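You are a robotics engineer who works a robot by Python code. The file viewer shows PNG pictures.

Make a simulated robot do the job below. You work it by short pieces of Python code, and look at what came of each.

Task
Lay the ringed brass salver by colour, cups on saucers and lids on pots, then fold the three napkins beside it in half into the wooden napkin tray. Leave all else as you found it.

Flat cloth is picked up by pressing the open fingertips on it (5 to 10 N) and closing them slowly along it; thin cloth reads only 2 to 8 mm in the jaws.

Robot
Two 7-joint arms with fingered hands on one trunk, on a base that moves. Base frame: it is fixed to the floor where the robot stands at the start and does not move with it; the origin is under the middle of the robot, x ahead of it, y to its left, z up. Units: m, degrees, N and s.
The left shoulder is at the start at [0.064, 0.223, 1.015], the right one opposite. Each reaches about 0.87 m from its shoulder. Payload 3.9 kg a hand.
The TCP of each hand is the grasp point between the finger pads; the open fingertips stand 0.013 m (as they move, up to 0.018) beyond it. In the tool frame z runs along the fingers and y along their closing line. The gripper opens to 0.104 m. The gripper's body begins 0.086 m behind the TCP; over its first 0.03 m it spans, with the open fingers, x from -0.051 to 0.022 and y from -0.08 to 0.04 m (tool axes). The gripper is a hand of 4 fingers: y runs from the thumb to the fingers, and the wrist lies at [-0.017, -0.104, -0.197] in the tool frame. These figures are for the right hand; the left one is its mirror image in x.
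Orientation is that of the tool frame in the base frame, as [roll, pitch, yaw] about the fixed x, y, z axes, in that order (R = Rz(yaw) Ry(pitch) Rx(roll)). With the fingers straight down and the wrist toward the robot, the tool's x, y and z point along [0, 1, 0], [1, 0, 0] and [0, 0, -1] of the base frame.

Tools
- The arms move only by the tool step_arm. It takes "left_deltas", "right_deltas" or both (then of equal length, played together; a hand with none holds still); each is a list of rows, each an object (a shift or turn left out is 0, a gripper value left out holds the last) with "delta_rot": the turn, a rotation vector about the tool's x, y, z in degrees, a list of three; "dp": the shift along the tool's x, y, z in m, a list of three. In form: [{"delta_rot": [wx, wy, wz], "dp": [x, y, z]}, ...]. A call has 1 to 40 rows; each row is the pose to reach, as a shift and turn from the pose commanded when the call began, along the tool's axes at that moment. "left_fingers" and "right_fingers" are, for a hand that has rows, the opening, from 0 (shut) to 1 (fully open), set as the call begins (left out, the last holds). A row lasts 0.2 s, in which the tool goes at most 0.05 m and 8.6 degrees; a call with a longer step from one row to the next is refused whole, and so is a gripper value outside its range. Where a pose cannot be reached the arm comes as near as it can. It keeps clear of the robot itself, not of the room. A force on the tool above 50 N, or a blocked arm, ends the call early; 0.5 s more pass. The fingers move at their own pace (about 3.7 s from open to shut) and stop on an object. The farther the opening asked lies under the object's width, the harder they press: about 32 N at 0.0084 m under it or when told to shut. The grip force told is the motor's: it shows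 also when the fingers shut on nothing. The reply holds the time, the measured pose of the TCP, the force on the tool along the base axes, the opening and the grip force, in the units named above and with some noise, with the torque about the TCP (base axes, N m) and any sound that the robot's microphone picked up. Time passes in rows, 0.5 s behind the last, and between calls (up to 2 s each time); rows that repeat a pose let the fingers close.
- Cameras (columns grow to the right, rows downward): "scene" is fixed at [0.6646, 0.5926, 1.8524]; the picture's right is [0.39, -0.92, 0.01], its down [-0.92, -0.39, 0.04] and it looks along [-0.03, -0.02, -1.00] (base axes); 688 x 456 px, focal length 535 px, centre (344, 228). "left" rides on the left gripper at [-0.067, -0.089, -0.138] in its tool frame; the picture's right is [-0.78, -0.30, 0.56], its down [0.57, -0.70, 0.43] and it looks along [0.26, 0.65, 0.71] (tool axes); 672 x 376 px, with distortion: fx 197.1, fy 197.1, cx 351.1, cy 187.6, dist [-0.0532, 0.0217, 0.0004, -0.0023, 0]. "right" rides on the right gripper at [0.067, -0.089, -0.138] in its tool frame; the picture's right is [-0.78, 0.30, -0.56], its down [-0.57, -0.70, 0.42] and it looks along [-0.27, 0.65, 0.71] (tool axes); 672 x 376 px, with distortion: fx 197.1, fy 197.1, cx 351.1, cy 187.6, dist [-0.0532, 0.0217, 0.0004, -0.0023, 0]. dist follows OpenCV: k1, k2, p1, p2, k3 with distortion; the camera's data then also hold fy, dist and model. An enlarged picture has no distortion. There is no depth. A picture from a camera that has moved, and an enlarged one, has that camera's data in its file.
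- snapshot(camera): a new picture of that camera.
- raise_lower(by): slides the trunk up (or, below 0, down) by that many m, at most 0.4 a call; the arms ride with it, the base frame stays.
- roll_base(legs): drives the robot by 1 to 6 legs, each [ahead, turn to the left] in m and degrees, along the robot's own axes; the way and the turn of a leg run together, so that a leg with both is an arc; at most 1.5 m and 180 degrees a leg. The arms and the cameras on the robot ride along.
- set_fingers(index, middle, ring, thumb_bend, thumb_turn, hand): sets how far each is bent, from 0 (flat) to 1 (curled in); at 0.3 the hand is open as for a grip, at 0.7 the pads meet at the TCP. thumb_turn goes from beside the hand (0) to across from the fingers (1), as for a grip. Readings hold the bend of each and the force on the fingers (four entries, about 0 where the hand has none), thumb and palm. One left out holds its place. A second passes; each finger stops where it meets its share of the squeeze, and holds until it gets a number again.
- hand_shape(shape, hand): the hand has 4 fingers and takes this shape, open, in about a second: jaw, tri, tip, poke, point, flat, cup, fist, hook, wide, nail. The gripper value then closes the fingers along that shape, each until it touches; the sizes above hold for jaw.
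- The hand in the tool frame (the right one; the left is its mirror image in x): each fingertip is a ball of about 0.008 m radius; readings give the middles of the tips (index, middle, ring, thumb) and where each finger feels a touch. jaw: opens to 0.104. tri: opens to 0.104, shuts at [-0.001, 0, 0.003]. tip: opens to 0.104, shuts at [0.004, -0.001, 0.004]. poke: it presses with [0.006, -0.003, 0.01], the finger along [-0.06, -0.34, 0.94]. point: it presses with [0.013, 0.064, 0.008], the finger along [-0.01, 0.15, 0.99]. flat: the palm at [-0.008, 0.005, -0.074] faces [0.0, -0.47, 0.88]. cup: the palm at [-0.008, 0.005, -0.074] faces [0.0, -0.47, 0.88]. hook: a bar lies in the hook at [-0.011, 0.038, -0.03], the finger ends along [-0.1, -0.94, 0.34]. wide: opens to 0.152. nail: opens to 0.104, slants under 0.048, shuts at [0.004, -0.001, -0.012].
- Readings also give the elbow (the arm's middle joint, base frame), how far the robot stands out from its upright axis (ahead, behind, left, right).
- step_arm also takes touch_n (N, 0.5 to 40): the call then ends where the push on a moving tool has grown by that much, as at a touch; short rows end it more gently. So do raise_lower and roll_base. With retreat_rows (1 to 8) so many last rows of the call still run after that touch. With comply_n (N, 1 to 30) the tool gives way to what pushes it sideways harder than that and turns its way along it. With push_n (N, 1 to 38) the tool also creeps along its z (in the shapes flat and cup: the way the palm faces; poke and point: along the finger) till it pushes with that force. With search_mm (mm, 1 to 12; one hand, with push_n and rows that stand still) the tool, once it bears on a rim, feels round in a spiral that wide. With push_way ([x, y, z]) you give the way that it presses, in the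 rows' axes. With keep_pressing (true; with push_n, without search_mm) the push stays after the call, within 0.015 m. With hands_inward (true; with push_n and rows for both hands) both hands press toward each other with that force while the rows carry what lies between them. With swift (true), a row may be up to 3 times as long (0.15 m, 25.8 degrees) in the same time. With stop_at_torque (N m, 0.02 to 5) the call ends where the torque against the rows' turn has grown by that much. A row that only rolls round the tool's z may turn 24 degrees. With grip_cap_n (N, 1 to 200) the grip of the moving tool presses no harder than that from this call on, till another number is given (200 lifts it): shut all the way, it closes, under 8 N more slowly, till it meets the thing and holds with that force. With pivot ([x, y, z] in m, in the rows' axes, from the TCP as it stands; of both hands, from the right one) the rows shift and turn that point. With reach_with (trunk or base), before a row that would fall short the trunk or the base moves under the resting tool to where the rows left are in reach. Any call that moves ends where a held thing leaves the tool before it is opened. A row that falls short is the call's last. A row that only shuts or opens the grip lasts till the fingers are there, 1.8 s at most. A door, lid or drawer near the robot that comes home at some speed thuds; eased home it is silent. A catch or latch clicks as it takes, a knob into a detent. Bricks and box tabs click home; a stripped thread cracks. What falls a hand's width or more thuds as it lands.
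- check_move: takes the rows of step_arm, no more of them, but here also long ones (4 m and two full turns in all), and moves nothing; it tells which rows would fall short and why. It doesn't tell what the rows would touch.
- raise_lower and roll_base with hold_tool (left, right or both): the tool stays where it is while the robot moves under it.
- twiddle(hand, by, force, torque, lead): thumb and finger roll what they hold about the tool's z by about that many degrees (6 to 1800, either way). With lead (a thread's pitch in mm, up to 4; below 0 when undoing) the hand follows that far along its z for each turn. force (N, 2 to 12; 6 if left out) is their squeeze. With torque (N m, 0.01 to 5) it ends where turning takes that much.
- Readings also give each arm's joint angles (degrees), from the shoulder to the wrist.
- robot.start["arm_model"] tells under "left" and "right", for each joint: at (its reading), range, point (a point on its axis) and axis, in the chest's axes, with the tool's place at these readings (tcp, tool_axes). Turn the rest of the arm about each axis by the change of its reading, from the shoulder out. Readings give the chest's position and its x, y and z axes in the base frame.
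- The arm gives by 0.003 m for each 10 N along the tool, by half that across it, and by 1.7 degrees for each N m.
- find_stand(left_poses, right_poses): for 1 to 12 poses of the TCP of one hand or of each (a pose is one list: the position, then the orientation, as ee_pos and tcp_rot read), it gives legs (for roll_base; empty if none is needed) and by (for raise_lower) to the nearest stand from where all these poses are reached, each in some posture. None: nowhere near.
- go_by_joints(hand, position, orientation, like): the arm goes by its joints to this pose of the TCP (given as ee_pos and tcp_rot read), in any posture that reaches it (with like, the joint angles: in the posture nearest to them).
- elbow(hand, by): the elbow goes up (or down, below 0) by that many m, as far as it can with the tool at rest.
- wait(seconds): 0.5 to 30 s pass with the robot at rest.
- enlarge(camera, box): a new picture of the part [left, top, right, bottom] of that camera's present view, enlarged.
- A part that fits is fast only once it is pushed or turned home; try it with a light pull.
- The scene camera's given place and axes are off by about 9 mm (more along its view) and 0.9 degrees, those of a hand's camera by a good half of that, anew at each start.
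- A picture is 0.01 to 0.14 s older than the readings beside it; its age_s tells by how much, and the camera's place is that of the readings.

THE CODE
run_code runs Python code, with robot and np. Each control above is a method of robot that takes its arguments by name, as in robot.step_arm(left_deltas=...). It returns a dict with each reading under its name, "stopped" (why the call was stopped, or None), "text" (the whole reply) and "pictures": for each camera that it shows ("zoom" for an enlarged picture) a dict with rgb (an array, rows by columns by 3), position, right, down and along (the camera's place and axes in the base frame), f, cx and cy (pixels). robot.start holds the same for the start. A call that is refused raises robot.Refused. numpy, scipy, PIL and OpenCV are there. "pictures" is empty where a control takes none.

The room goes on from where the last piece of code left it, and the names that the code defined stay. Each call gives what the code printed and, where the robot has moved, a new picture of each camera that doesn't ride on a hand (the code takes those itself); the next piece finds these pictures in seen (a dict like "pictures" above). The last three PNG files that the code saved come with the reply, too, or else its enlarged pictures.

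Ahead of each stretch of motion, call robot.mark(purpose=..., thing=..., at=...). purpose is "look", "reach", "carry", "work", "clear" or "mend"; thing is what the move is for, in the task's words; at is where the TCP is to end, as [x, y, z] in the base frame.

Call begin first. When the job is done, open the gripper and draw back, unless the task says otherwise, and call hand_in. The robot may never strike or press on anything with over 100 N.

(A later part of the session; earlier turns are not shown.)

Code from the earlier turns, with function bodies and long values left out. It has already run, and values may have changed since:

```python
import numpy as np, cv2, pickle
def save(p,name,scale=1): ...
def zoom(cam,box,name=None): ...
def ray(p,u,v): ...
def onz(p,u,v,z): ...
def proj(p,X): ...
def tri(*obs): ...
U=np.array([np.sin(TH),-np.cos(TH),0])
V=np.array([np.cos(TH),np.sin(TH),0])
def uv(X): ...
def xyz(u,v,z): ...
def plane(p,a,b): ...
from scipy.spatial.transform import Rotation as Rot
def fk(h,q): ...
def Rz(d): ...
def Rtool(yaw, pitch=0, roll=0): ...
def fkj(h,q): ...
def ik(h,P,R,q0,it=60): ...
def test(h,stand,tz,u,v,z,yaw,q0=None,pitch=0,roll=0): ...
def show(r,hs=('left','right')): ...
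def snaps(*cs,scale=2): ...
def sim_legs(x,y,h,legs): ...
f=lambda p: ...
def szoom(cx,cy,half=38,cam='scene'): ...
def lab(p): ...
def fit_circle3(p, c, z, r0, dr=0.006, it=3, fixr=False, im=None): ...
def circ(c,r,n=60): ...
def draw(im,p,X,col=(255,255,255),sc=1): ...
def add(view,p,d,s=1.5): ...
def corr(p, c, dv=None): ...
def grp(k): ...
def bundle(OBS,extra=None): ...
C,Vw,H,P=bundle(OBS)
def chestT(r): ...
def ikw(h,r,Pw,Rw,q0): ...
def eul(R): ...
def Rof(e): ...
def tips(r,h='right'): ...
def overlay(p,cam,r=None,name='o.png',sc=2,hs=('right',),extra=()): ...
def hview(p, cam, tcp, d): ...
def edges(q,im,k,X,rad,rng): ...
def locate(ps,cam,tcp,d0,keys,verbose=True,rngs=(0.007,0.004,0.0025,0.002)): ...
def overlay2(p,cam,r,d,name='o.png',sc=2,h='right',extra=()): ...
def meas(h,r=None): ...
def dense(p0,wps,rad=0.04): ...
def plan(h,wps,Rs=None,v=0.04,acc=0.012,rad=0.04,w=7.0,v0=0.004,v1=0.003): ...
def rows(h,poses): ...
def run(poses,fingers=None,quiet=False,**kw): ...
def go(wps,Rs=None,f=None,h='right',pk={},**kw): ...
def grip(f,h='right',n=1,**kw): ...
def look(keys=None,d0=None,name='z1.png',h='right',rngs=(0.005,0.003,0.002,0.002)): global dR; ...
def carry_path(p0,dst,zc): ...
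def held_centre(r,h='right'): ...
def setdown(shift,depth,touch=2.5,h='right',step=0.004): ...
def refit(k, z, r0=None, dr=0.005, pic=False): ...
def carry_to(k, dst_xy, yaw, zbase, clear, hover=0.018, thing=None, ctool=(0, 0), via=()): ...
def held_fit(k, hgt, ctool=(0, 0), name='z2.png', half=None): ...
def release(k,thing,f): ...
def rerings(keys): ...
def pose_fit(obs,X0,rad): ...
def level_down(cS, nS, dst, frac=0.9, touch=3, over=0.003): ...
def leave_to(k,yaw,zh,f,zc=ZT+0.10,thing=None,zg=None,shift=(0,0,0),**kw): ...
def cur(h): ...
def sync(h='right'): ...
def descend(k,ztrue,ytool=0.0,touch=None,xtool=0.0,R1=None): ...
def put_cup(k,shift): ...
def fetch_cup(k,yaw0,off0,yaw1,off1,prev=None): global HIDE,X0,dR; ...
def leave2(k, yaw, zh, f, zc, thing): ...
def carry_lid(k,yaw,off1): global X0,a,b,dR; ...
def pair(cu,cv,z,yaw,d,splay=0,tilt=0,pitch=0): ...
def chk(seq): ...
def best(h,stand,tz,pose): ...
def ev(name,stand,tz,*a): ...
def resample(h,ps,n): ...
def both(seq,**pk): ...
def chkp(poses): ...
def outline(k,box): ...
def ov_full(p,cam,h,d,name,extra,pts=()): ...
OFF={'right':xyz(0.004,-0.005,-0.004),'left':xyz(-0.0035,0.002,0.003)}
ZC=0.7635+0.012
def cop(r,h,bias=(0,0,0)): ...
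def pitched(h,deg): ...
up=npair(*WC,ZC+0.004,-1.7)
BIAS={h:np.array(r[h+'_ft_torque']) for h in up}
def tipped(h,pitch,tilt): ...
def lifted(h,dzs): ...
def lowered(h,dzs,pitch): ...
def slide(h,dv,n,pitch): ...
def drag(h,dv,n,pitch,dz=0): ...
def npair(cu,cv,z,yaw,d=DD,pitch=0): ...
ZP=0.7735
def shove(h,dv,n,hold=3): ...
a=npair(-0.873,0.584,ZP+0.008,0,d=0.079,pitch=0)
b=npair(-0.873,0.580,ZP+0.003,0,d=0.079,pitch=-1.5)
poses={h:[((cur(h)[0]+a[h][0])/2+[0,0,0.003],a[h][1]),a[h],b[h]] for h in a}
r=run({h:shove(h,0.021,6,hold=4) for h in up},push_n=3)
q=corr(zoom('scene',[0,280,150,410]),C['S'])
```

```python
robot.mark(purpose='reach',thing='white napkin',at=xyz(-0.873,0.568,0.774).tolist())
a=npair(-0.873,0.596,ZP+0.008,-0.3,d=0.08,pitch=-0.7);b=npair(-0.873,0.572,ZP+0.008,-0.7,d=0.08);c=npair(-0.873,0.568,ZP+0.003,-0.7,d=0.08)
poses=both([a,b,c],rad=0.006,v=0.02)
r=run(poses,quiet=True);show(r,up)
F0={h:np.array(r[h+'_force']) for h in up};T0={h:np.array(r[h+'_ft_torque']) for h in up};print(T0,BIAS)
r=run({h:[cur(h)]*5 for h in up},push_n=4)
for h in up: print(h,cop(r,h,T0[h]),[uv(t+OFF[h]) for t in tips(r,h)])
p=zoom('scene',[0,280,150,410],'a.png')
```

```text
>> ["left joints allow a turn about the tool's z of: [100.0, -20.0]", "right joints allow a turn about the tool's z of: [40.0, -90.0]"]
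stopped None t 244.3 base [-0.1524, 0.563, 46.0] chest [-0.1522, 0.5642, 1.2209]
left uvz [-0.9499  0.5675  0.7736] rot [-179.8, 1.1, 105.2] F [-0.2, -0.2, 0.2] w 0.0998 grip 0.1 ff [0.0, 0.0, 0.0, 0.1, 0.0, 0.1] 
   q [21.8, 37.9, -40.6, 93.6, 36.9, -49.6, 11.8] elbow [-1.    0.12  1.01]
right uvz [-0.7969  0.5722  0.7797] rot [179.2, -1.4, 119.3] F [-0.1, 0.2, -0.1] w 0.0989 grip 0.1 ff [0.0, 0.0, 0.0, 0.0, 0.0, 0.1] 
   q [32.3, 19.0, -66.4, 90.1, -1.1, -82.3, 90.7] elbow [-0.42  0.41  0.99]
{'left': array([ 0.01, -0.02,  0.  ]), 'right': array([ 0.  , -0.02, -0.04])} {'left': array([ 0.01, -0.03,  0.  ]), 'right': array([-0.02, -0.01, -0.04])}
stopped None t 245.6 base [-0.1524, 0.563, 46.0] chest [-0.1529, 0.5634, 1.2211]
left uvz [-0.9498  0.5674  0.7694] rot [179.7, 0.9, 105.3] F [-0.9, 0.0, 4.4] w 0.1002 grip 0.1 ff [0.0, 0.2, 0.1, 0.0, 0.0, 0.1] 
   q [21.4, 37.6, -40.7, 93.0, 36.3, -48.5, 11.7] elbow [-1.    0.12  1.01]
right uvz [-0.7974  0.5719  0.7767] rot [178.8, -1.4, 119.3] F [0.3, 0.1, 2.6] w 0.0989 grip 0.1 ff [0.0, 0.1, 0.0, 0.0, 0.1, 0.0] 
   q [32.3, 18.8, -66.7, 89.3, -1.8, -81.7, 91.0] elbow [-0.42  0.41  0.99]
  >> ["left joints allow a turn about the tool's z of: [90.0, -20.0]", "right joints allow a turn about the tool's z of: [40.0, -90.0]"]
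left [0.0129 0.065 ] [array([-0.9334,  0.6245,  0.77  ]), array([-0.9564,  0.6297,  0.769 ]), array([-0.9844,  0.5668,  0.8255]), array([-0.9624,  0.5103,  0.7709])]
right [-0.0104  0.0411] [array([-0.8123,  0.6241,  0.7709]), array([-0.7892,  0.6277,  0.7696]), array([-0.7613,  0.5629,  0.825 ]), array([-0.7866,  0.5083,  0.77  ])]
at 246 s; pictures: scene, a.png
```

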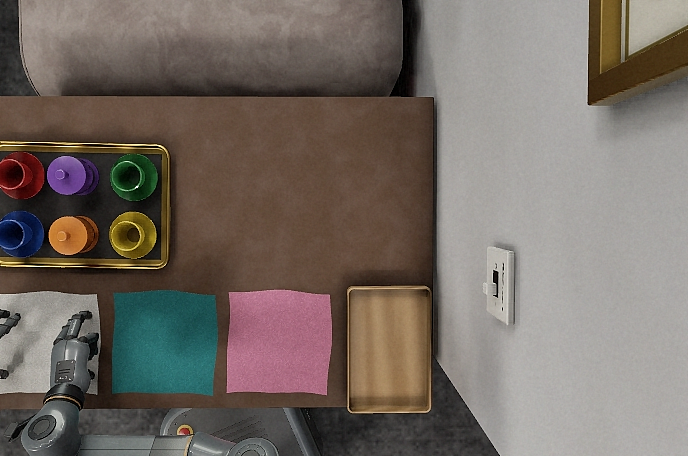

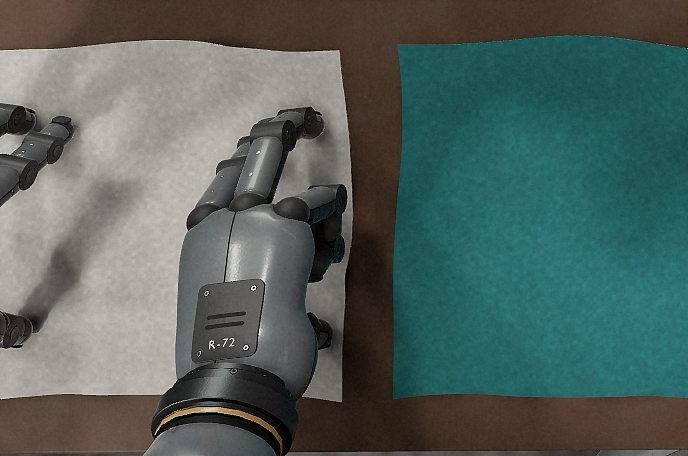

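```python
def pit(h,deg,n=4):
    p,R=cur(h);R1=R@Rot.from_euler('x',-deg,degrees=True).as_matrix();return [(p,R1)]*n
robot.mark(purpose='work',thing='white napkin',at=xyz(-0.873,0.568,0.773).tolist())
r=run({'left':pit('left',1.3),'right':pit('right',0.4)},push_n=5)
for h in up: print(h,cop(r,h,T0[h]),[uv(t+OFF[h]) for t in tips(r,h)])
```

```text
stopped None t 246.7 base [-0.1524, 0.563, 46.0] chest [-0.1528, 0.5635, 1.2211]
left uvz [-0.9492  0.5674  0.7686] rot [178.5, 1.0, 105.4] F [0.0, 0.6, 5.0] w 0.0989 grip 0.0 ff [0.1, 0.0, 0.1, 0.1, 0.2, 0.0] 
   q [20.5, 37.5, -40.4, 93.3, 35.5, -47.1, 11.8] elbow [-1.    0.11  1.01]
right uvz [-0.7974  0.5723  0.776 ] rot [178.3, -1.3, 119.3] F [0.4, -0.1, 4.9] w 0.0992 grip 0.0 ff [0.0, 0.0, 0.0, 0.0, 0.0, 0.0] 
   q [32.2, 18.7, -67.0, 89.1, -2.4, -81.6, 91.4] elbow [-0.42  0.41  0.99]
  >> ["left joints allow a turn about the tool's z of: [100.0, -20.0]", "right joints allow a turn about the tool's z of: [40.0, -90.0]"]
left [0.0056 0.0119] [array([-0.9329,  0.6245,  0.7704]), array([-0.9559,  0.6297,  0.7695]), array([-0.984 ,  0.5656,  0.8245]), array([-0.9616,  0.5103,  0.7688])]
right [-0.0139  0.0378] [array([-0.8123,  0.6245,  0.7707]), array([-0.7892,  0.6282,  0.7694]), array([-0.7613,  0.5629,  0.8243]), array([-0.7865,  0.5087,  0.7687])]
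at 247 s; pictures: scene
```

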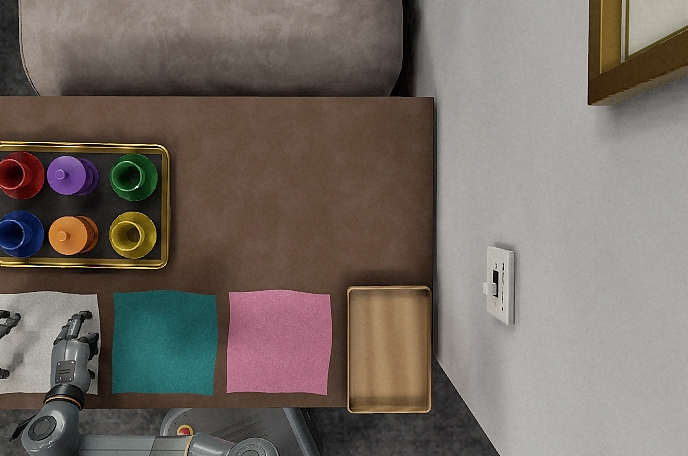

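```python
r=run({'left':pit('left',0,5),'right':pit('right',0.6,5)},fingers={'left':0.8,'right':0.8},push_n=4.5)
for h in up: print(h,cop(r,h,T0[h]),[uv(t+OFF[h]) for t in tips(r,h)])
p=zoom('scene',[0,280,150,410],'a.png')
p=zoom('right',[0,30,400,376],'b.png')
p=zoom('left',[300,30,672,376],'c.png')
```

```text
stopped stopped in row 5 (right hand): the held thing left the tool; the commanded pose is now the measured one t 248.2 base [-0.1524, 0.563, 46.0] chest [-0.1528, 0.5639, 1.2208]
left uvz [-0.9501  0.5656  0.7704] rot [179.2, 1.0, 105.4] F [-0.9, -0.5, 1.9] w 0.0346 grip 27.2 ff [0.0, 0.1, 0.1, 0.0, 0.8, 0.0] 
   q [20.8, 37.8, -40.4, 93.7, 36.0, -48.2, 11.8] elbow [-1.    0.11  1.01]
right uvz [-0.7994  0.5694  0.7781] rot [178.8, -1.5, 119.5] F [0.4, 0.6, -0.1] w 0.0829 grip 0.0 ff [0.1, 0.0, 0.0, 0.0, 0.0, 0.0] 
   q [32.1, 18.6, -66.7, 89.7, -1.9, -82.0, 91.0] elbow [-0.42  0.41  0.99]
  >> ["left joints allow a turn about the tool's z of: [100.0, -10.0]", "right joints allow a turn about the tool's z of: [50.0, -90.0]", 'stopped in row 5 (right hand): the held thing left the tool; the commanded pose is now the measured one']
left [ 0.0187 -0.0163] [array([-0.9415,  0.5933,  0.7699]), array([-0.9604,  0.5951,  0.7718]), array([-0.9865,  0.5637,  0.8315]), array([-0.9541,  0.5521,  0.7713])]
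right [-0.0456 -0.1517] [array([-0.8129,  0.6125,  0.7719]), array([-0.7903,  0.6141,  0.7703]), array([-0.7631,  0.5605,  0.8263]), array([-0.7893,  0.5097,  0.7723])]
at 249 s; pictures: scene, a.png, b.png, c.png
```

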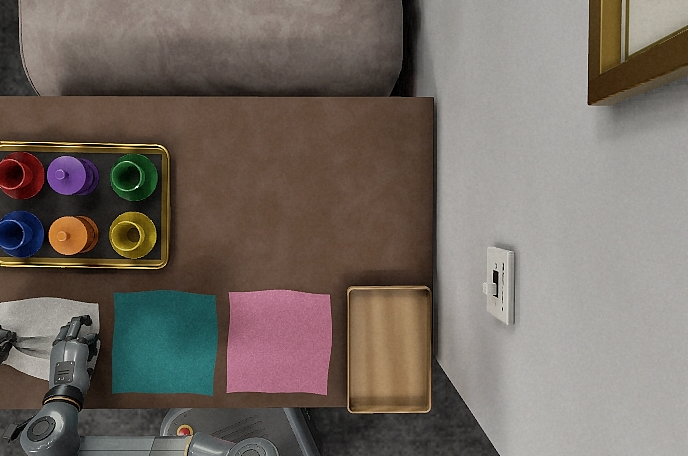

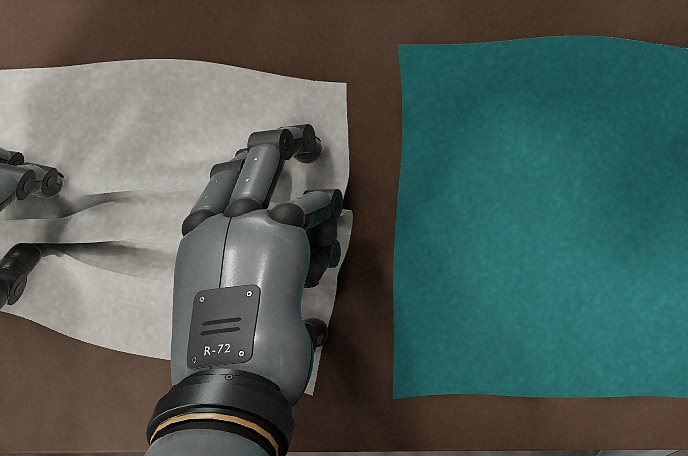

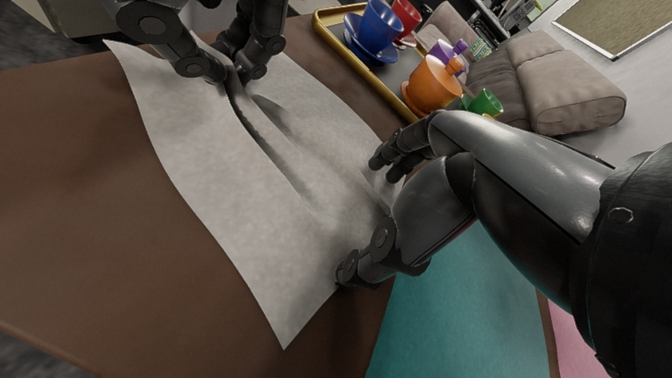

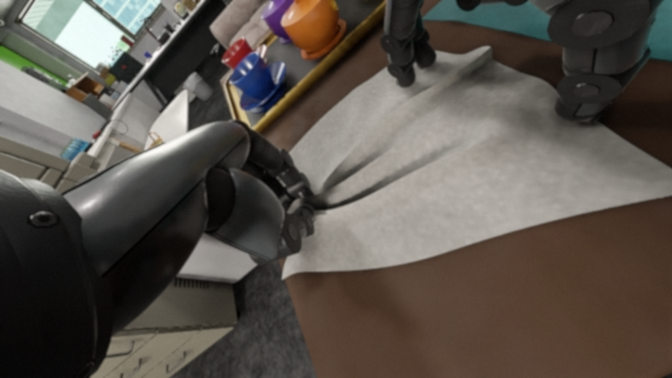

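```python
robot.mark(purpose='mend',thing='white napkin',at=xyz(-0.873,0.568,0.773).tolist())
r=run({'left':pit('left',0.3,10),'right':pit('right',-0.3,10)},fingers={'left':1.0,'right':1.0},push_n=4)
for h in up: print(h,cop(r,h,T0[h]),[uv(t+OFF[h]) for t in tips(r,h)])
p=zoom('scene',[0,280,150,410],'a.png')
p=zoom('right',[0,30,400,376],'b.png')
p=zoom('left',[300,30,672,376],'c.png')
```

```text
stopped None t 251.3 base [-0.1524, 0.563, 46.0] chest [-0.1527, 0.5634, 1.221]
left uvz [-0.9492  0.5671  0.769 ] rot [178.6, 1.0, 105.4] F [-1.5, 0.0, 5.2] w 0.1018 grip 0.1 ff [0.1, 0.0, 0.0, 0.0, 0.0, 0.1] 
   q [20.6, 37.5, -40.4, 93.3, 35.7, -47.3, 11.7] elbow [-1.    0.12  1.01]
right uvz [-0.799   0.57    0.7763] rot [178.7, -1.6, 119.5] F [-0.2, 0.5, 3.8] w 0.0973 grip 0.1 ff [0.0, 0.0, 0.1, 0.0, 0.0, 0.0] 
   q [32.0, 18.5, -66.7, 89.2, -2.1, -81.6, 91.0] elbow [-0.42  0.41  0.99]
  >> ["left joints allow a turn about the tool's z of: [100.0, -20.0]", "right joints allow a turn about the tool's z of: [40.0, -90.0]"]
left [-0.0007 -0.0046] [array([-0.9337,  0.6261,  0.7703]), array([-0.9561,  0.629 ,  0.7692]), array([-0.9845,  0.5654,  0.8247]), array([-0.9604,  0.5102,  0.7693])]
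right [-0.0171  0.0485] [array([-0.8125,  0.6223,  0.7707]), array([-0.7907,  0.6266,  0.7693]), array([-0.7627,  0.561 ,  0.8245]), array([-0.7881,  0.5055,  0.7699])]
at 252 s; pictures: scene, a.png, b.png, c.png
```

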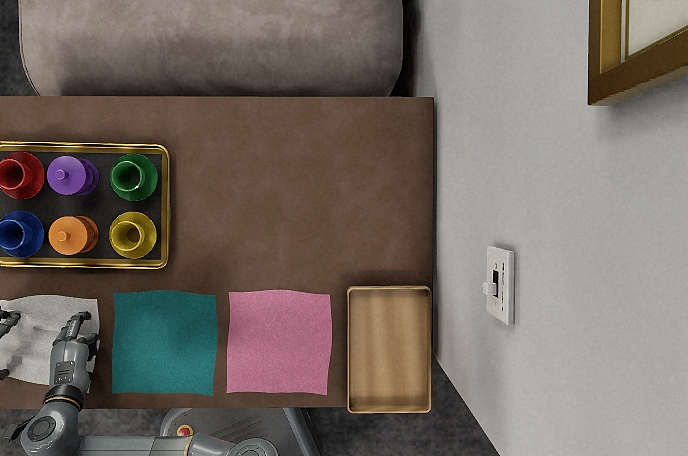

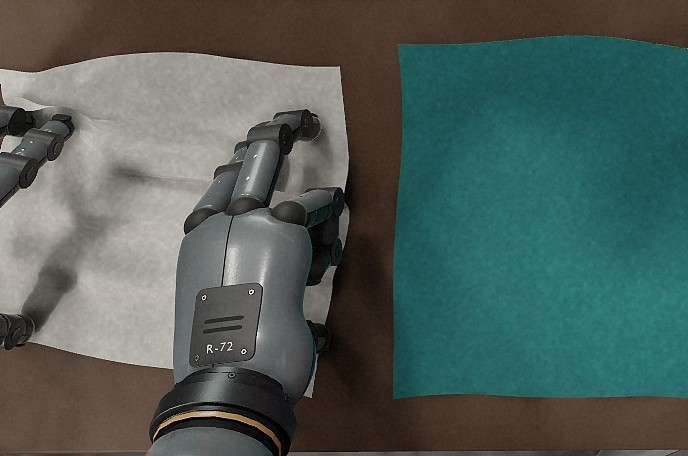

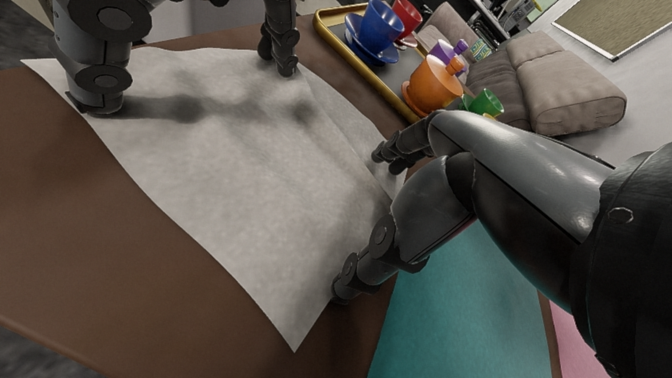

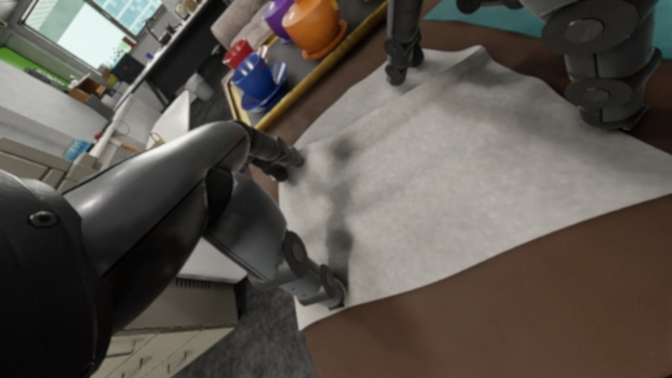

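```python
p=zoom('scene',[0,285,70,345],'a.png')
p=zoom('right',[180,30,330,120],'b.png')
p=zoom('left',[420,110,560,220],'c.png')
```

```text
at 254 s; pictures: a.png, b.png, c.png
```

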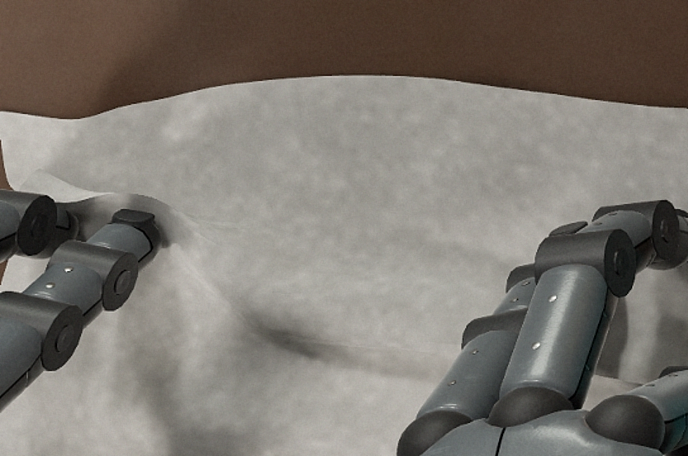

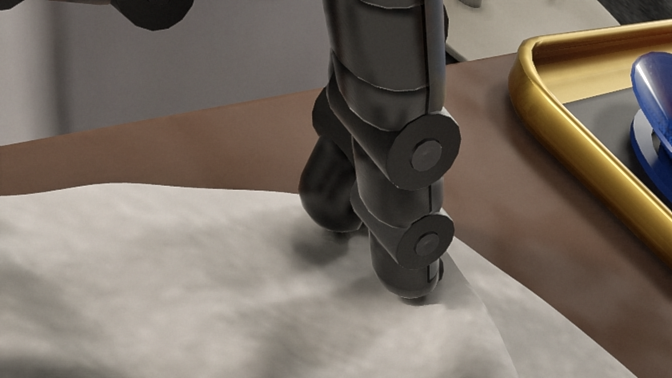

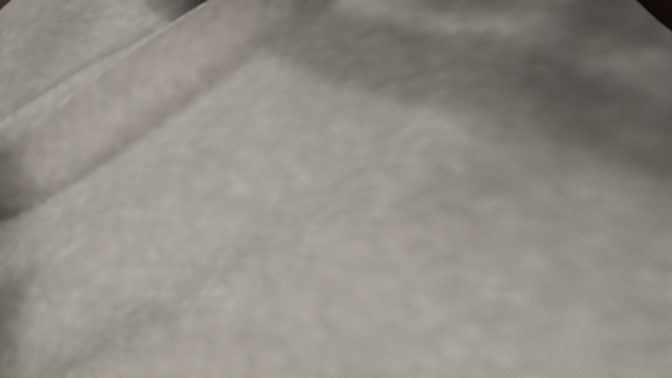

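```python
pr,Rr_=cur('right');Rr1=Rr_@Rot.from_euler('x',1.0,degrees=True).as_matrix()
r=run({'left':shove('left',-0.033,9,hold=0),'right':[(pr+V*0.011*(i+1)/9,Rr1) for i in range(9)]},push_n=3.5)
for h in up: print(h,cop(r,h,T0[h]),[uv(t+OFF[h]) for t in tips(r,h)])
p=zoom('scene',[0,280,150,410],'a.png')
p=zoom('right',[0,30,400,376],'b.png')
p=zoom('left',[300,30,672,376],'c.png')
```

```text
stopped None t 258.4 base [-0.1524, 0.563, 46.0] chest [-0.1521, 0.5635, 1.221]
left uvz [-0.9488  0.5362  0.7699] rot [178.7, 1.0, 105.2] F [2.9, 1.2, 5.1] w 0.0922 grip 0.1 ff [0.0, 0.1, 0.1, 0.0, 0.0, 0.1] 
   q [15.4, 40.9, -39.2, 99.9, 34.4, -47.6, 12.8] elbow [-1.01  0.08  1.01]
right uvz [-0.7986  0.5804  0.7781] rot [179.8, -1.7, 119.5] F [-1.9, -0.6, 2.7] w 0.104 grip 0.1 ff [0.0, 0.1, 0.0, 0.1, 0.0, 0.0] 
   q [32.7, 18.6, -65.3, 88.4, -0.2, -80.9, 89.5] elbow [-0.42  0.42  0.99]
  >> ["left joints allow a turn about the tool's z of: [180.0, -30.0]", "right joints allow a turn about the tool's z of: [50.0, -90.0]"]
left [-0.0037 -0.0568] [array([-0.9332,  0.5951,  0.7711]), array([-0.9549,  0.5995,  0.7711]), array([-0.9841,  0.5347,  0.8256]), array([-0.9574,  0.4863,  0.7697])]
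right [-0.025   0.0722] [array([-0.8122,  0.6327,  0.7714]), array([-0.79  ,  0.6383,  0.7694]), array([-0.7623,  0.5724,  0.8264]), array([-0.7877,  0.5159,  0.7729])]
at 259 s; pictures: scene, a.png, b.png, c.png
```

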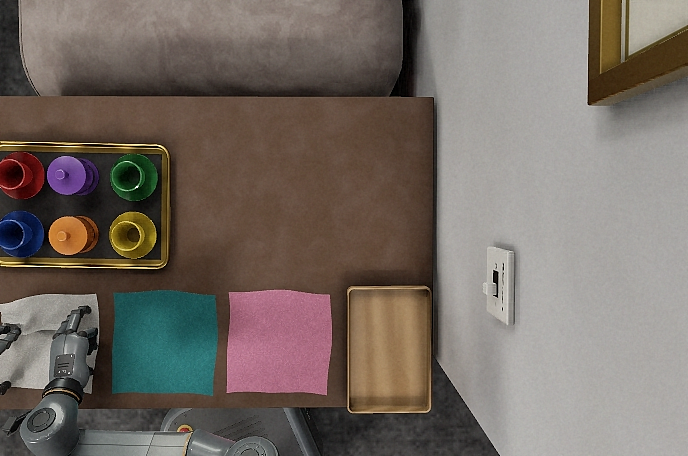

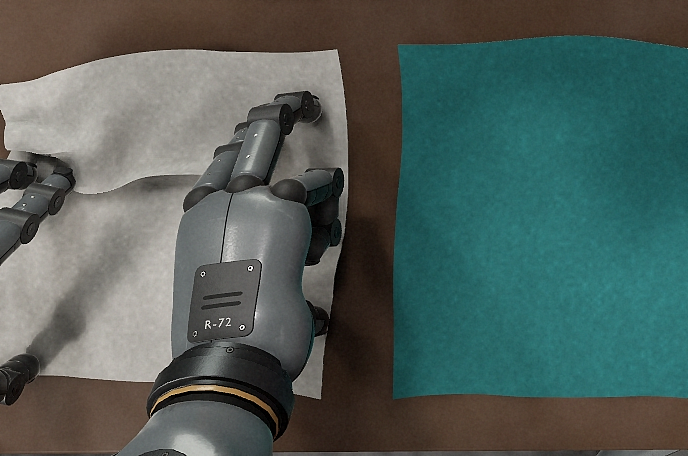

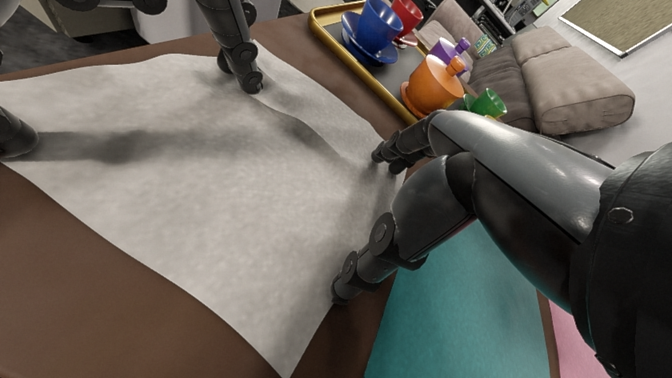

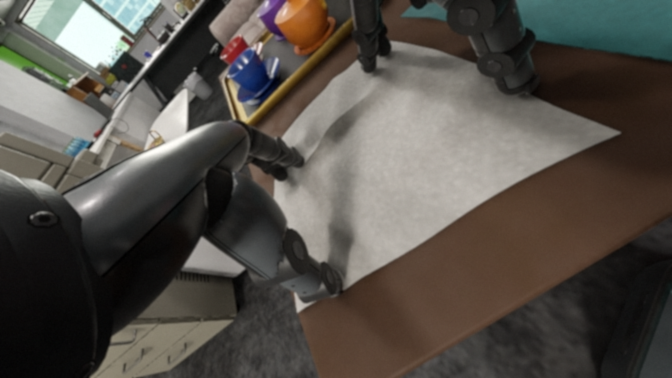

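```python
a=npair(-0.873,0.540,ZP+0.018,0,d=0.08,pitch=0)['left'];b=npair(-0.873,0.579,ZP+0.018,0,d=0.08,pitch=-1.5)['left'];c=npair(-0.873,0.579,ZP+0.003,0,d=0.08,pitch=-1.5)['left']
r=run({'left':plan('left',[a[0],b[0],c[0]],[a[1],b[1],c[1]],rad=0.008,v=0.02)})
p=zoom('scene',[0,280,150,410],'a.png')
p=zoom('right',[0,30,400,376],'b.png')
```

```text
stopped None t 262.3 base [-0.1524, 0.563, 46.0] chest [-0.152, 0.564, 1.221]
left uvz [-0.9497  0.5767  0.7733] rot [-178.6, 1.4, 106.0] F [-0.5, 0.1, 0.3] w 0.0998 grip 0.1 ff [0.0, 0.0, 0.1, 0.1, 0.1, 0.0] 
   q [23.9, 36.4, -40.9, 91.0, 37.3, -51.0, 12.2] elbow [-1.    0.13  1.01]
  >> ["left joints allow a turn about the tool's z of: [90.0, -20.0]"]
at 262 s; pictures: scene, a.png, b.png
```

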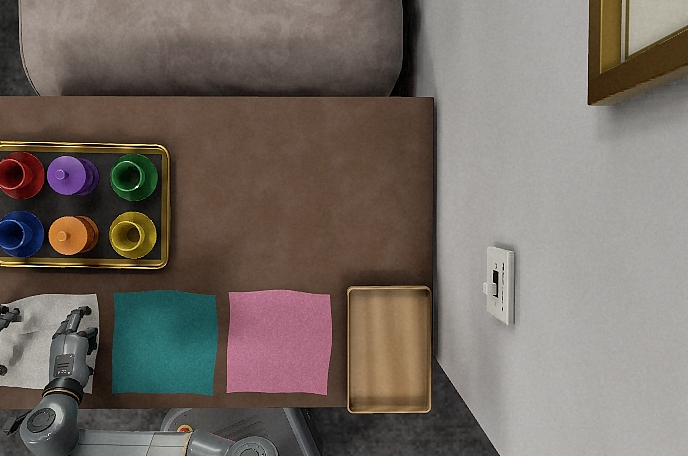

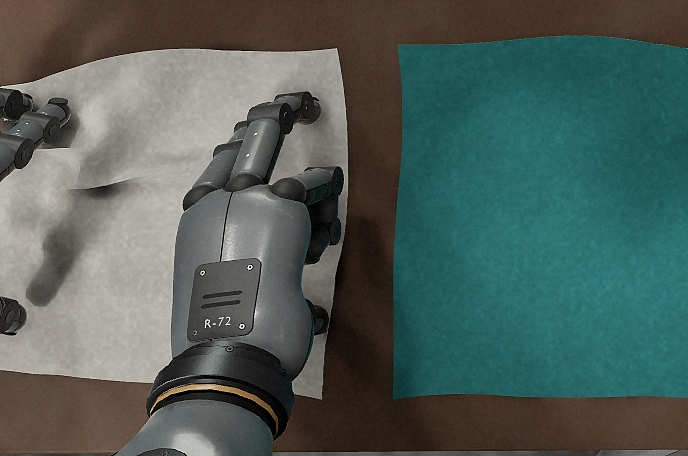

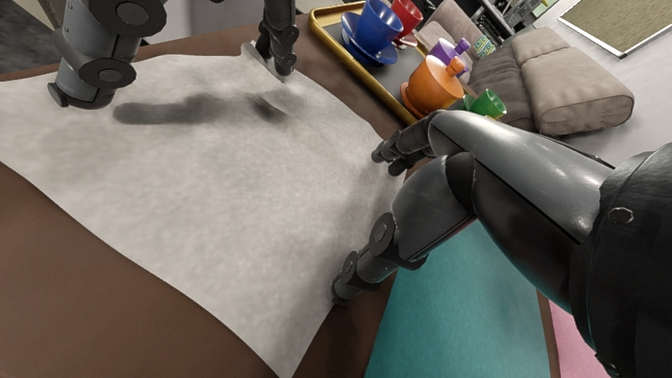

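```python
p0,R0=cur('left')
r=run({'left':[(p0,R0)]*3+[(p0+(V*0.037-U*0.004)*(i+1)/9,R0) for i in range(9)]},push_n=3)
p=zoom('scene',[0,280,150,410],'a.png')
p=zoom('right',[0,30,400,376],'b.png')
```

```text
stopped None t 265.2 base [-0.1524, 0.563, 46.0] chest [-0.1526, 0.5634, 1.221]
left uvz [-0.9529  0.6131  0.771 ] rot [-179.0, 1.2, 106.1] F [-2.5, -1.0, 4.3] w 0.0995 grip 0.0 ff [0.0, 0.1, 0.0, 0.1, 0.1, 0.0] 
   q [29.8, 32.2, -42.0, 81.6, 39.4, -49.2, 9.6] elbow [-0.99  0.17  1.02]
  >> ["left joints allow a turn about the tool's z of: [60.0, -20.0]"]
at 265 s; pictures: scene, a.png, b.png
```

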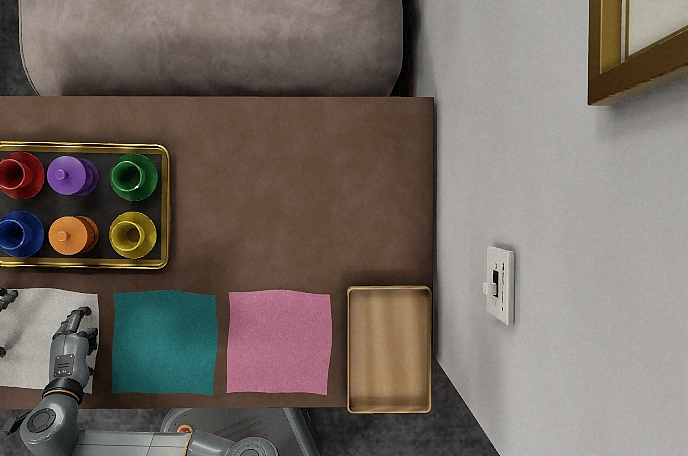

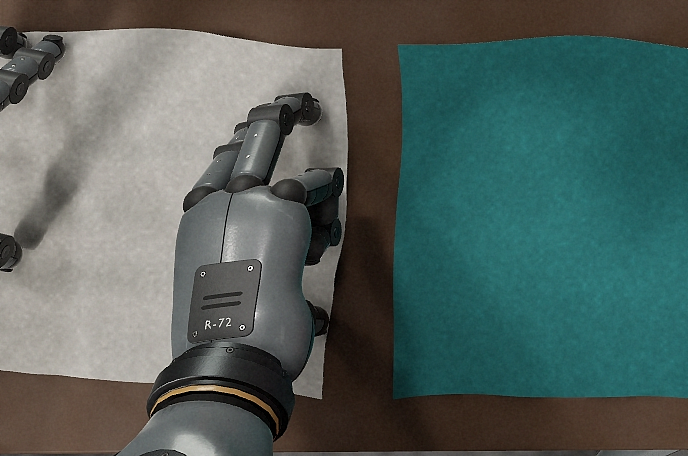

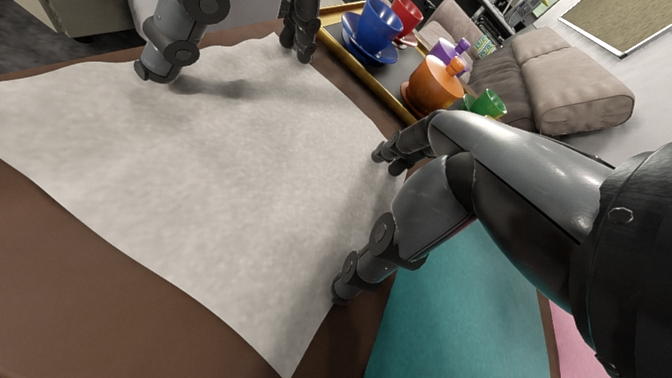

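```python
q=corr(zoom('scene',[0,280,150,410]),C['S'])
W={n:uv(onz(q,*px,0.7635)) for n,px in dict(TR=(342,48),BR=(322,399),TL=(2,31),BL=(2,371)).items()};print(W)
mR=(W['TR']+W['BR'])/2;mL=(W['TL']+W['BL'])/2;yw=np.degrees(np.arctan2(mR[1]-mL[1],mR[0]-mL[0]));print(mR,mL,yw)
yw=-4.2;e=np.array([np.cos(np.radians(yw)),np.sin(np.radians(yw))]);f=np.array([-e[1],e[0]]);cW=mR[:2]-e*0.1015;print(cW)
c0=cW-f*0.105
s1={h:(cur(h)[0]+[0,0,0.012]-V*0.004,cur(h)[1]) for h in up}
s2=npair(*(c0+f*0.005),ZP+0.012,yw,d=0.08,pitch=-1.5);s3=npair(*c0,ZP+0.003,yw,d=0.08,pitch=-1.5)
poses=both([s1,s2,s3],rad=0.008,v=0.035);print(len(poses['left']));ok=chkp(poses)
```

```text
{'TR': array([-0.7733,  0.6713,  0.7635]), 'BR': array([-0.7891,  0.4647,  0.7635]), 'TL': array([-0.9692,  0.6822,  0.7635]), 'BL': array([-0.9745,  0.4826,  0.7635])}
[-0.7812  0.568   0.7635] [-0.9719  0.5824  0.7635] -4.337669955839908
[-0.8824  0.5754]
8
['every row is in reach']
at 265 s; pictures: scene, 551_zoom.png
```

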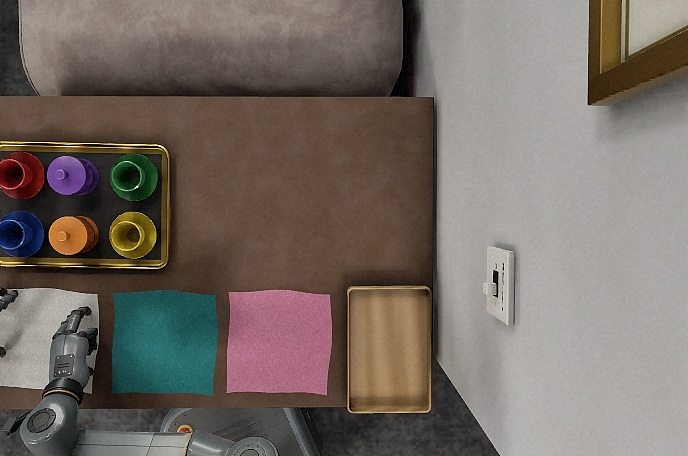

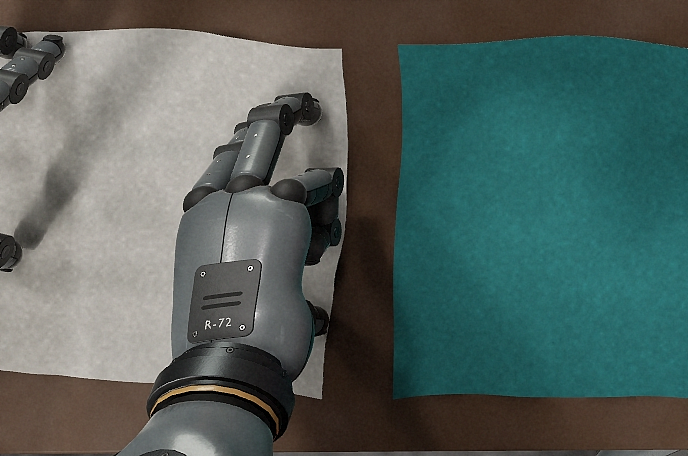

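```python
robot.mark(purpose='reach',thing='white napkin',at=xyz(*c0,0.775).tolist())
r=run(poses)
robot.mark(purpose='work',thing='white napkin',at=xyz(*(c0+f*0.019),0.774).tolist())
def shovef(h,f,dv,n,hold=3):
    p,R=cur(h);d=U*f[0]+V*f[1];return [(p,R)]*hold+[(p+d*dv*(i+1)/n,R) for i in range(n)]
r=run({h:shovef(h,f,0.020,6,hold=4) for h in up},push_n=3)
for h in up: print(h,[uv(t+OFF[h]) for t in tips(r,h)])
p=zoom('scene',[0,280,150,410],'a.png')
p=zoom('right',[0,30,400,376],'b.png')
p=zoom('left',[300,30,672,376],'c.png')
```

```text
stopped None t 267.3 base [-0.1524, 0.563, 46.0] chest [-0.1518, 0.5647, 1.2207]
left uvz [-0.9671  0.475   0.7727] rot [-178.4, 1.1, 101.6] F [0.2, 0.0, 0.1] w 0.0998 grip 0.0 ff [0.0, 0.0, 0.1, 0.0, 0.0, 0.0] 
   q [8.3, 49.7, -35.9, 108.9, 41.0, -48.5, 7.5] elbow [-1.03  0.04  1.03]
right uvz [-0.8141  0.4699  0.7809] rot [-179.1, -1.3, 115.9] F [0.1, 0.3, 0.0] w 0.104 grip 0.0 ff [0.1, 0.0, 0.0, 0.0, 0.0, 0.1] 
   q [27.1, 11.5, -71.9, 94.4, -7.3, -94.2, 97.7] elbow [-0.44  0.37  0.97]
  >> ["left joints allow a turn about the tool's z of: [190.0, -10.0]", "right joints allow a turn about the tool's z of: [30.0, -100.0]"]
stopped None t 269.8 base [-0.1524, 0.563, 46.0] chest [-0.1526, 0.5638, 1.2207]
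left uvz [-0.9656  0.4942  0.772 ] rot [-178.7, 1.0, 101.6] F [-2.1, -0.5, 2.7] w 0.0998 grip 0.1 ff [0.1, 0.0, 0.1, 0.0, 0.1, 0.0] 
   q [11.5, 47.4, -37.1, 105.5, 41.1, -48.8, 7.1] elbow [-1.02  0.05  1.02]
right uvz [-0.812   0.4892  0.7777] rot [-179.3, -1.3, 115.9] F [-1.6, -0.4, 2.2] w 0.104 grip 0.0 ff [0.0, 0.1, 0.0, 0.1, 0.0, 0.1] 
   q [27.8, 12.3, -70.5, 92.8, -6.5, -91.9, 96.5] elbow [-0.44  0.38  0.97]
  >> ["left joints allow a turn about the tool's z of: [190.0, -10.0]", "right joints allow a turn about the tool's z of: [40.0, -100.0]"]
left [array([-0.9464,  0.5517,  0.7706]), array([-0.9684,  0.5574,  0.7694]), array([-1.0005,  0.4971,  0.828 ]), array([-0.9811,  0.437 ,  0.7748])]
right [array([-0.822 ,  0.5424,  0.77  ]), array([-0.7996,  0.5452,  0.77  ]), array([-0.7764,  0.48  ,  0.8263]), array([-0.8048,  0.4243,  0.7734])]
at 270 s; pictures: scene, a.png, b.png, c.png
```

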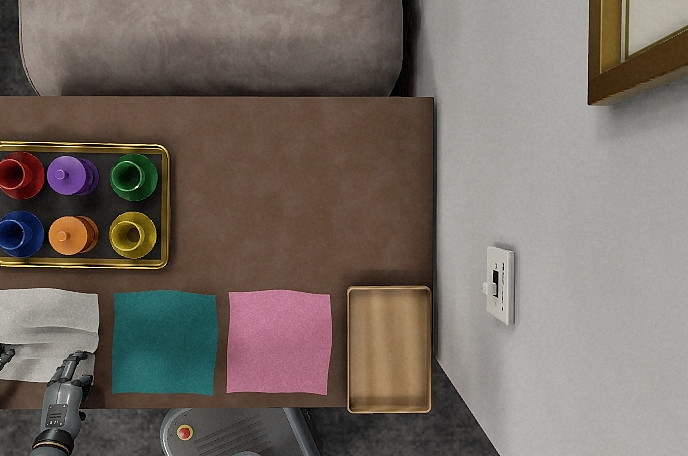

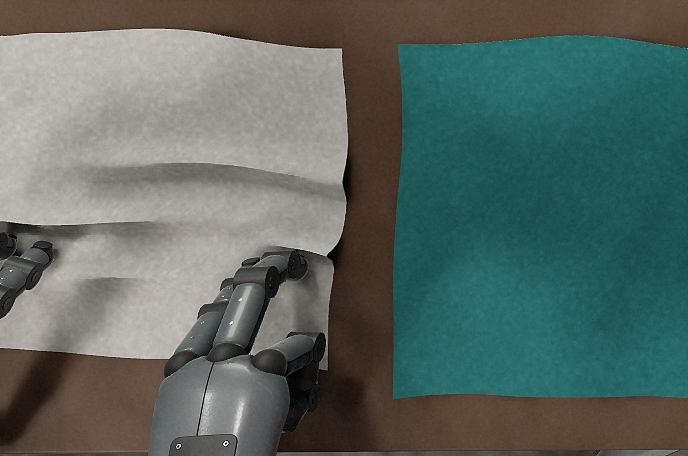

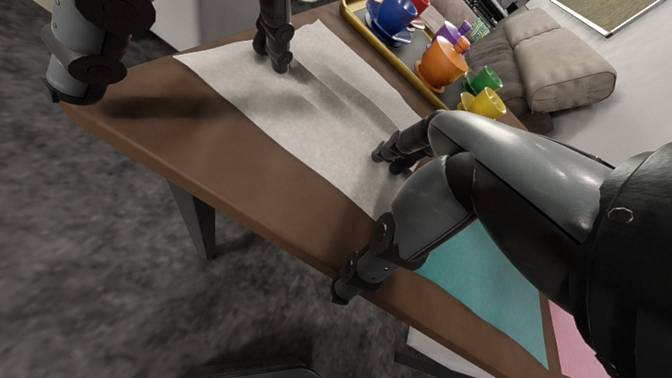

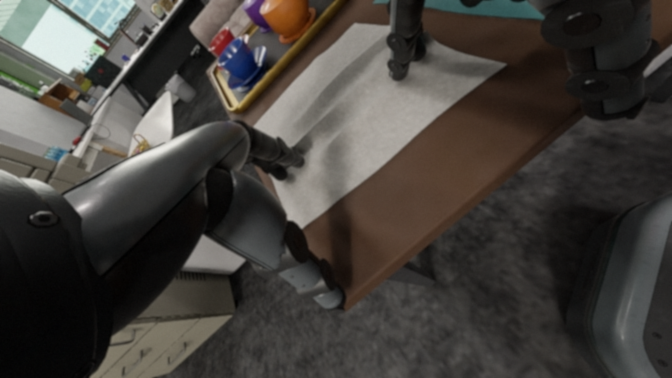

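```python
d=U*f[0]+V*f[1]
poses={}
for h,dv in (('left',0.015),('right',0.018)):
    p0,R0=cur(h);print(h,uv(p0),uv(meas(h)[0]));p1=meas(h)[0]+[0,0,0.0025]
    poses[h]=[(p1,R0)]+[(p1+d*dv*(i+1)/5,R0) for i in range(5)]
r=run(poses)
for h in up: print(h,[uv(t+OFF[h]) for t in tips(r,h)])
p=zoom('scene',[0,280,150,410],'a.png')
p=zoom('right',[150,0,450,230],'b.png')
p=zoom('left',[220,10,520,240],'c.png')
```

```text
left [-0.9652  0.4941  0.7709] [-0.9656  0.4942  0.772 ]
right [-0.813   0.4894  0.7767] [-0.812   0.4892  0.7777]
stopped None t 271.5 base [-0.1524, 0.563, 46.0] chest [-0.1522, 0.5642, 1.2207]
left uvz [-0.9649  0.5098  0.774 ] rot [-178.4, 1.0, 101.7] F [-0.3, -0.2, 0.0] w 0.0998 grip 0.1 ff [0.0, 0.1, 0.0, 0.1, 0.1, 0.0] 
   q [14.3, 45.8, -37.8, 103.2, 41.6, -49.9, 7.0] elbow [-1.02  0.07  1.02]
right uvz [-0.8101  0.508   0.7809] rot [-179.4, -1.3, 115.9] F [-0.3, 0.3, 0.7] w 0.1037 grip 0.0 ff [0.0, 0.0, 0.0, 0.0, 0.1, 0.0] 
   q [28.6, 13.2, -68.7, 92.3, -5.6, -90.7, 95.0] elbow [-0.44  0.39  0.97]
  >> ["left joints allow a turn about the tool's z of: [180.0, -20.0]", "right joints allow a turn about the tool's z of: [40.0, -100.0]"]
left [array([-0.9458,  0.5673,  0.7723]), array([-0.9678,  0.573 ,  0.7711]), array([-0.9998,  0.5129,  0.83  ]), array([-0.9804,  0.4525,  0.7771])]
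right [array([-0.82  ,  0.5612,  0.7733]), array([-0.7985,  0.5639,  0.7718]), array([-0.7744,  0.4988,  0.8295]), array([-0.8029,  0.4432,  0.7765])]
at 271 s; pictures: scene, a.png, b.png, c.png
```

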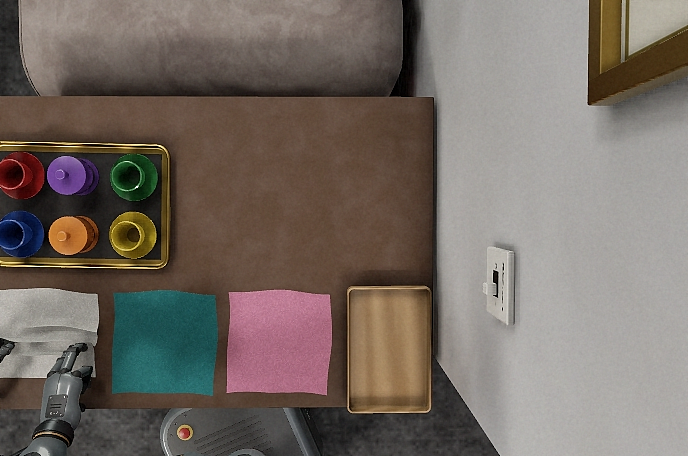

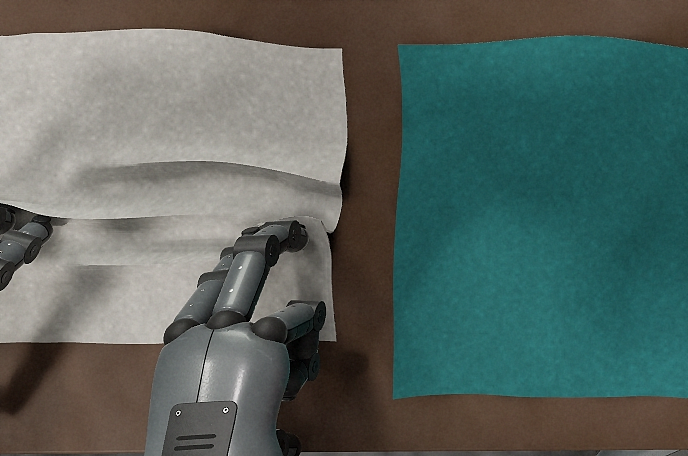

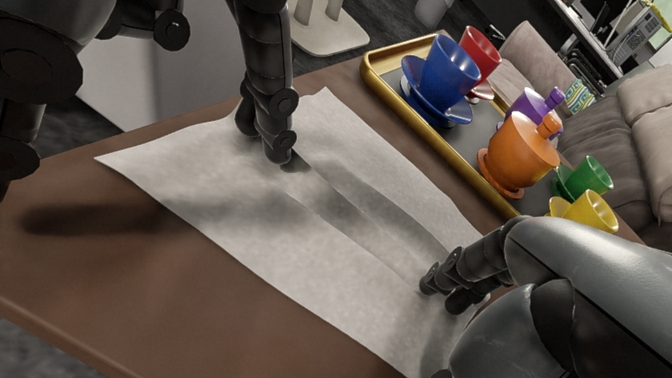

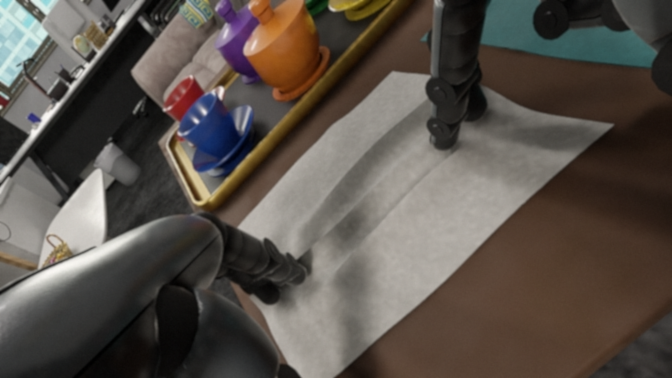

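```python
cW=np.array([-0.879,0.5868]);yw=-1.5
robot.mark(purpose='reach',thing='white napkin',at=xyz(*cW,0.777).tolist())
s1={h:(cur(h)[0]+[0,0,0.022]+V*0.002,cur(h)[1]) for h in up}
s2=npair(*cW,ZC+0.022,yw,d=0.08,pitch=1);s3=npair(*cW,ZC+0.001,yw,d=0.08,pitch=1)
poses=both([s1,s2,s3],rad=0.012,v=0.014,acc=0.006);print(len(poses['left']))
if chkp(poses):
    r=run(poses,fingers={'left':0.47,'right':0.52})
    for h in up: print(h,[uv(t+OFF[h]) for t in tips(r,h)])
p=zoom('scene',[0,280,150,410],'a.png')
p=zoom('right',[100,30,400,330],'b.png')
p=zoom('left',[280,30,580,330],'c.png')
```

```text
10
['every row is in reach']
stopped None t 273.9 base [-0.1524, 0.563, 46.0] chest [-0.1519, 0.5644, 1.221]
left uvz [-0.9557  0.5872  0.773 ] rot [179.3, 1.3, 104.4] F [-0.3, -0.1, 0.1] w 0.0483 grip 0.1 ff [0.0, 0.0, 0.0, 0.1, 0.1, 0.0] 
   q [24.6, 36.1, -40.4, 88.9, 39.6, -48.1, 8.3] elbow [-1.    0.14  1.01]
right uvz [-0.8019  0.5905  0.7804] rot [178.3, -1.1, 118.5] F [0.1, 0.0, 0.0] w 0.0541 grip 0.1 ff [0.0, 0.1, 0.1, 0.1, 0.1, 0.0] 
   q [33.0, 17.2, -64.6, 86.2, -2.0, -81.1, 89.5] elbow [-0.43  0.41  0.99]
  >> ["left joints allow a turn about the tool's z of: [80.0, -20.0]", "right joints allow a turn about the tool's z of: [40.0, -90.0]"]
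left [array([-0.9455,  0.6199,  0.7727]), array([-0.9648,  0.6228,  0.7718]), array([-0.9913,  0.5868,  0.8286]), array([-0.9639,  0.5563,  0.7732])]
right [array([-0.8112,  0.6182,  0.7738]), array([-0.7912,  0.6212,  0.7737]), array([-0.7661,  0.5805,  0.8288]), array([-0.7944,  0.5497,  0.772 ])]
at 274 s; pictures: scene, a.png, b.png, c.png
```

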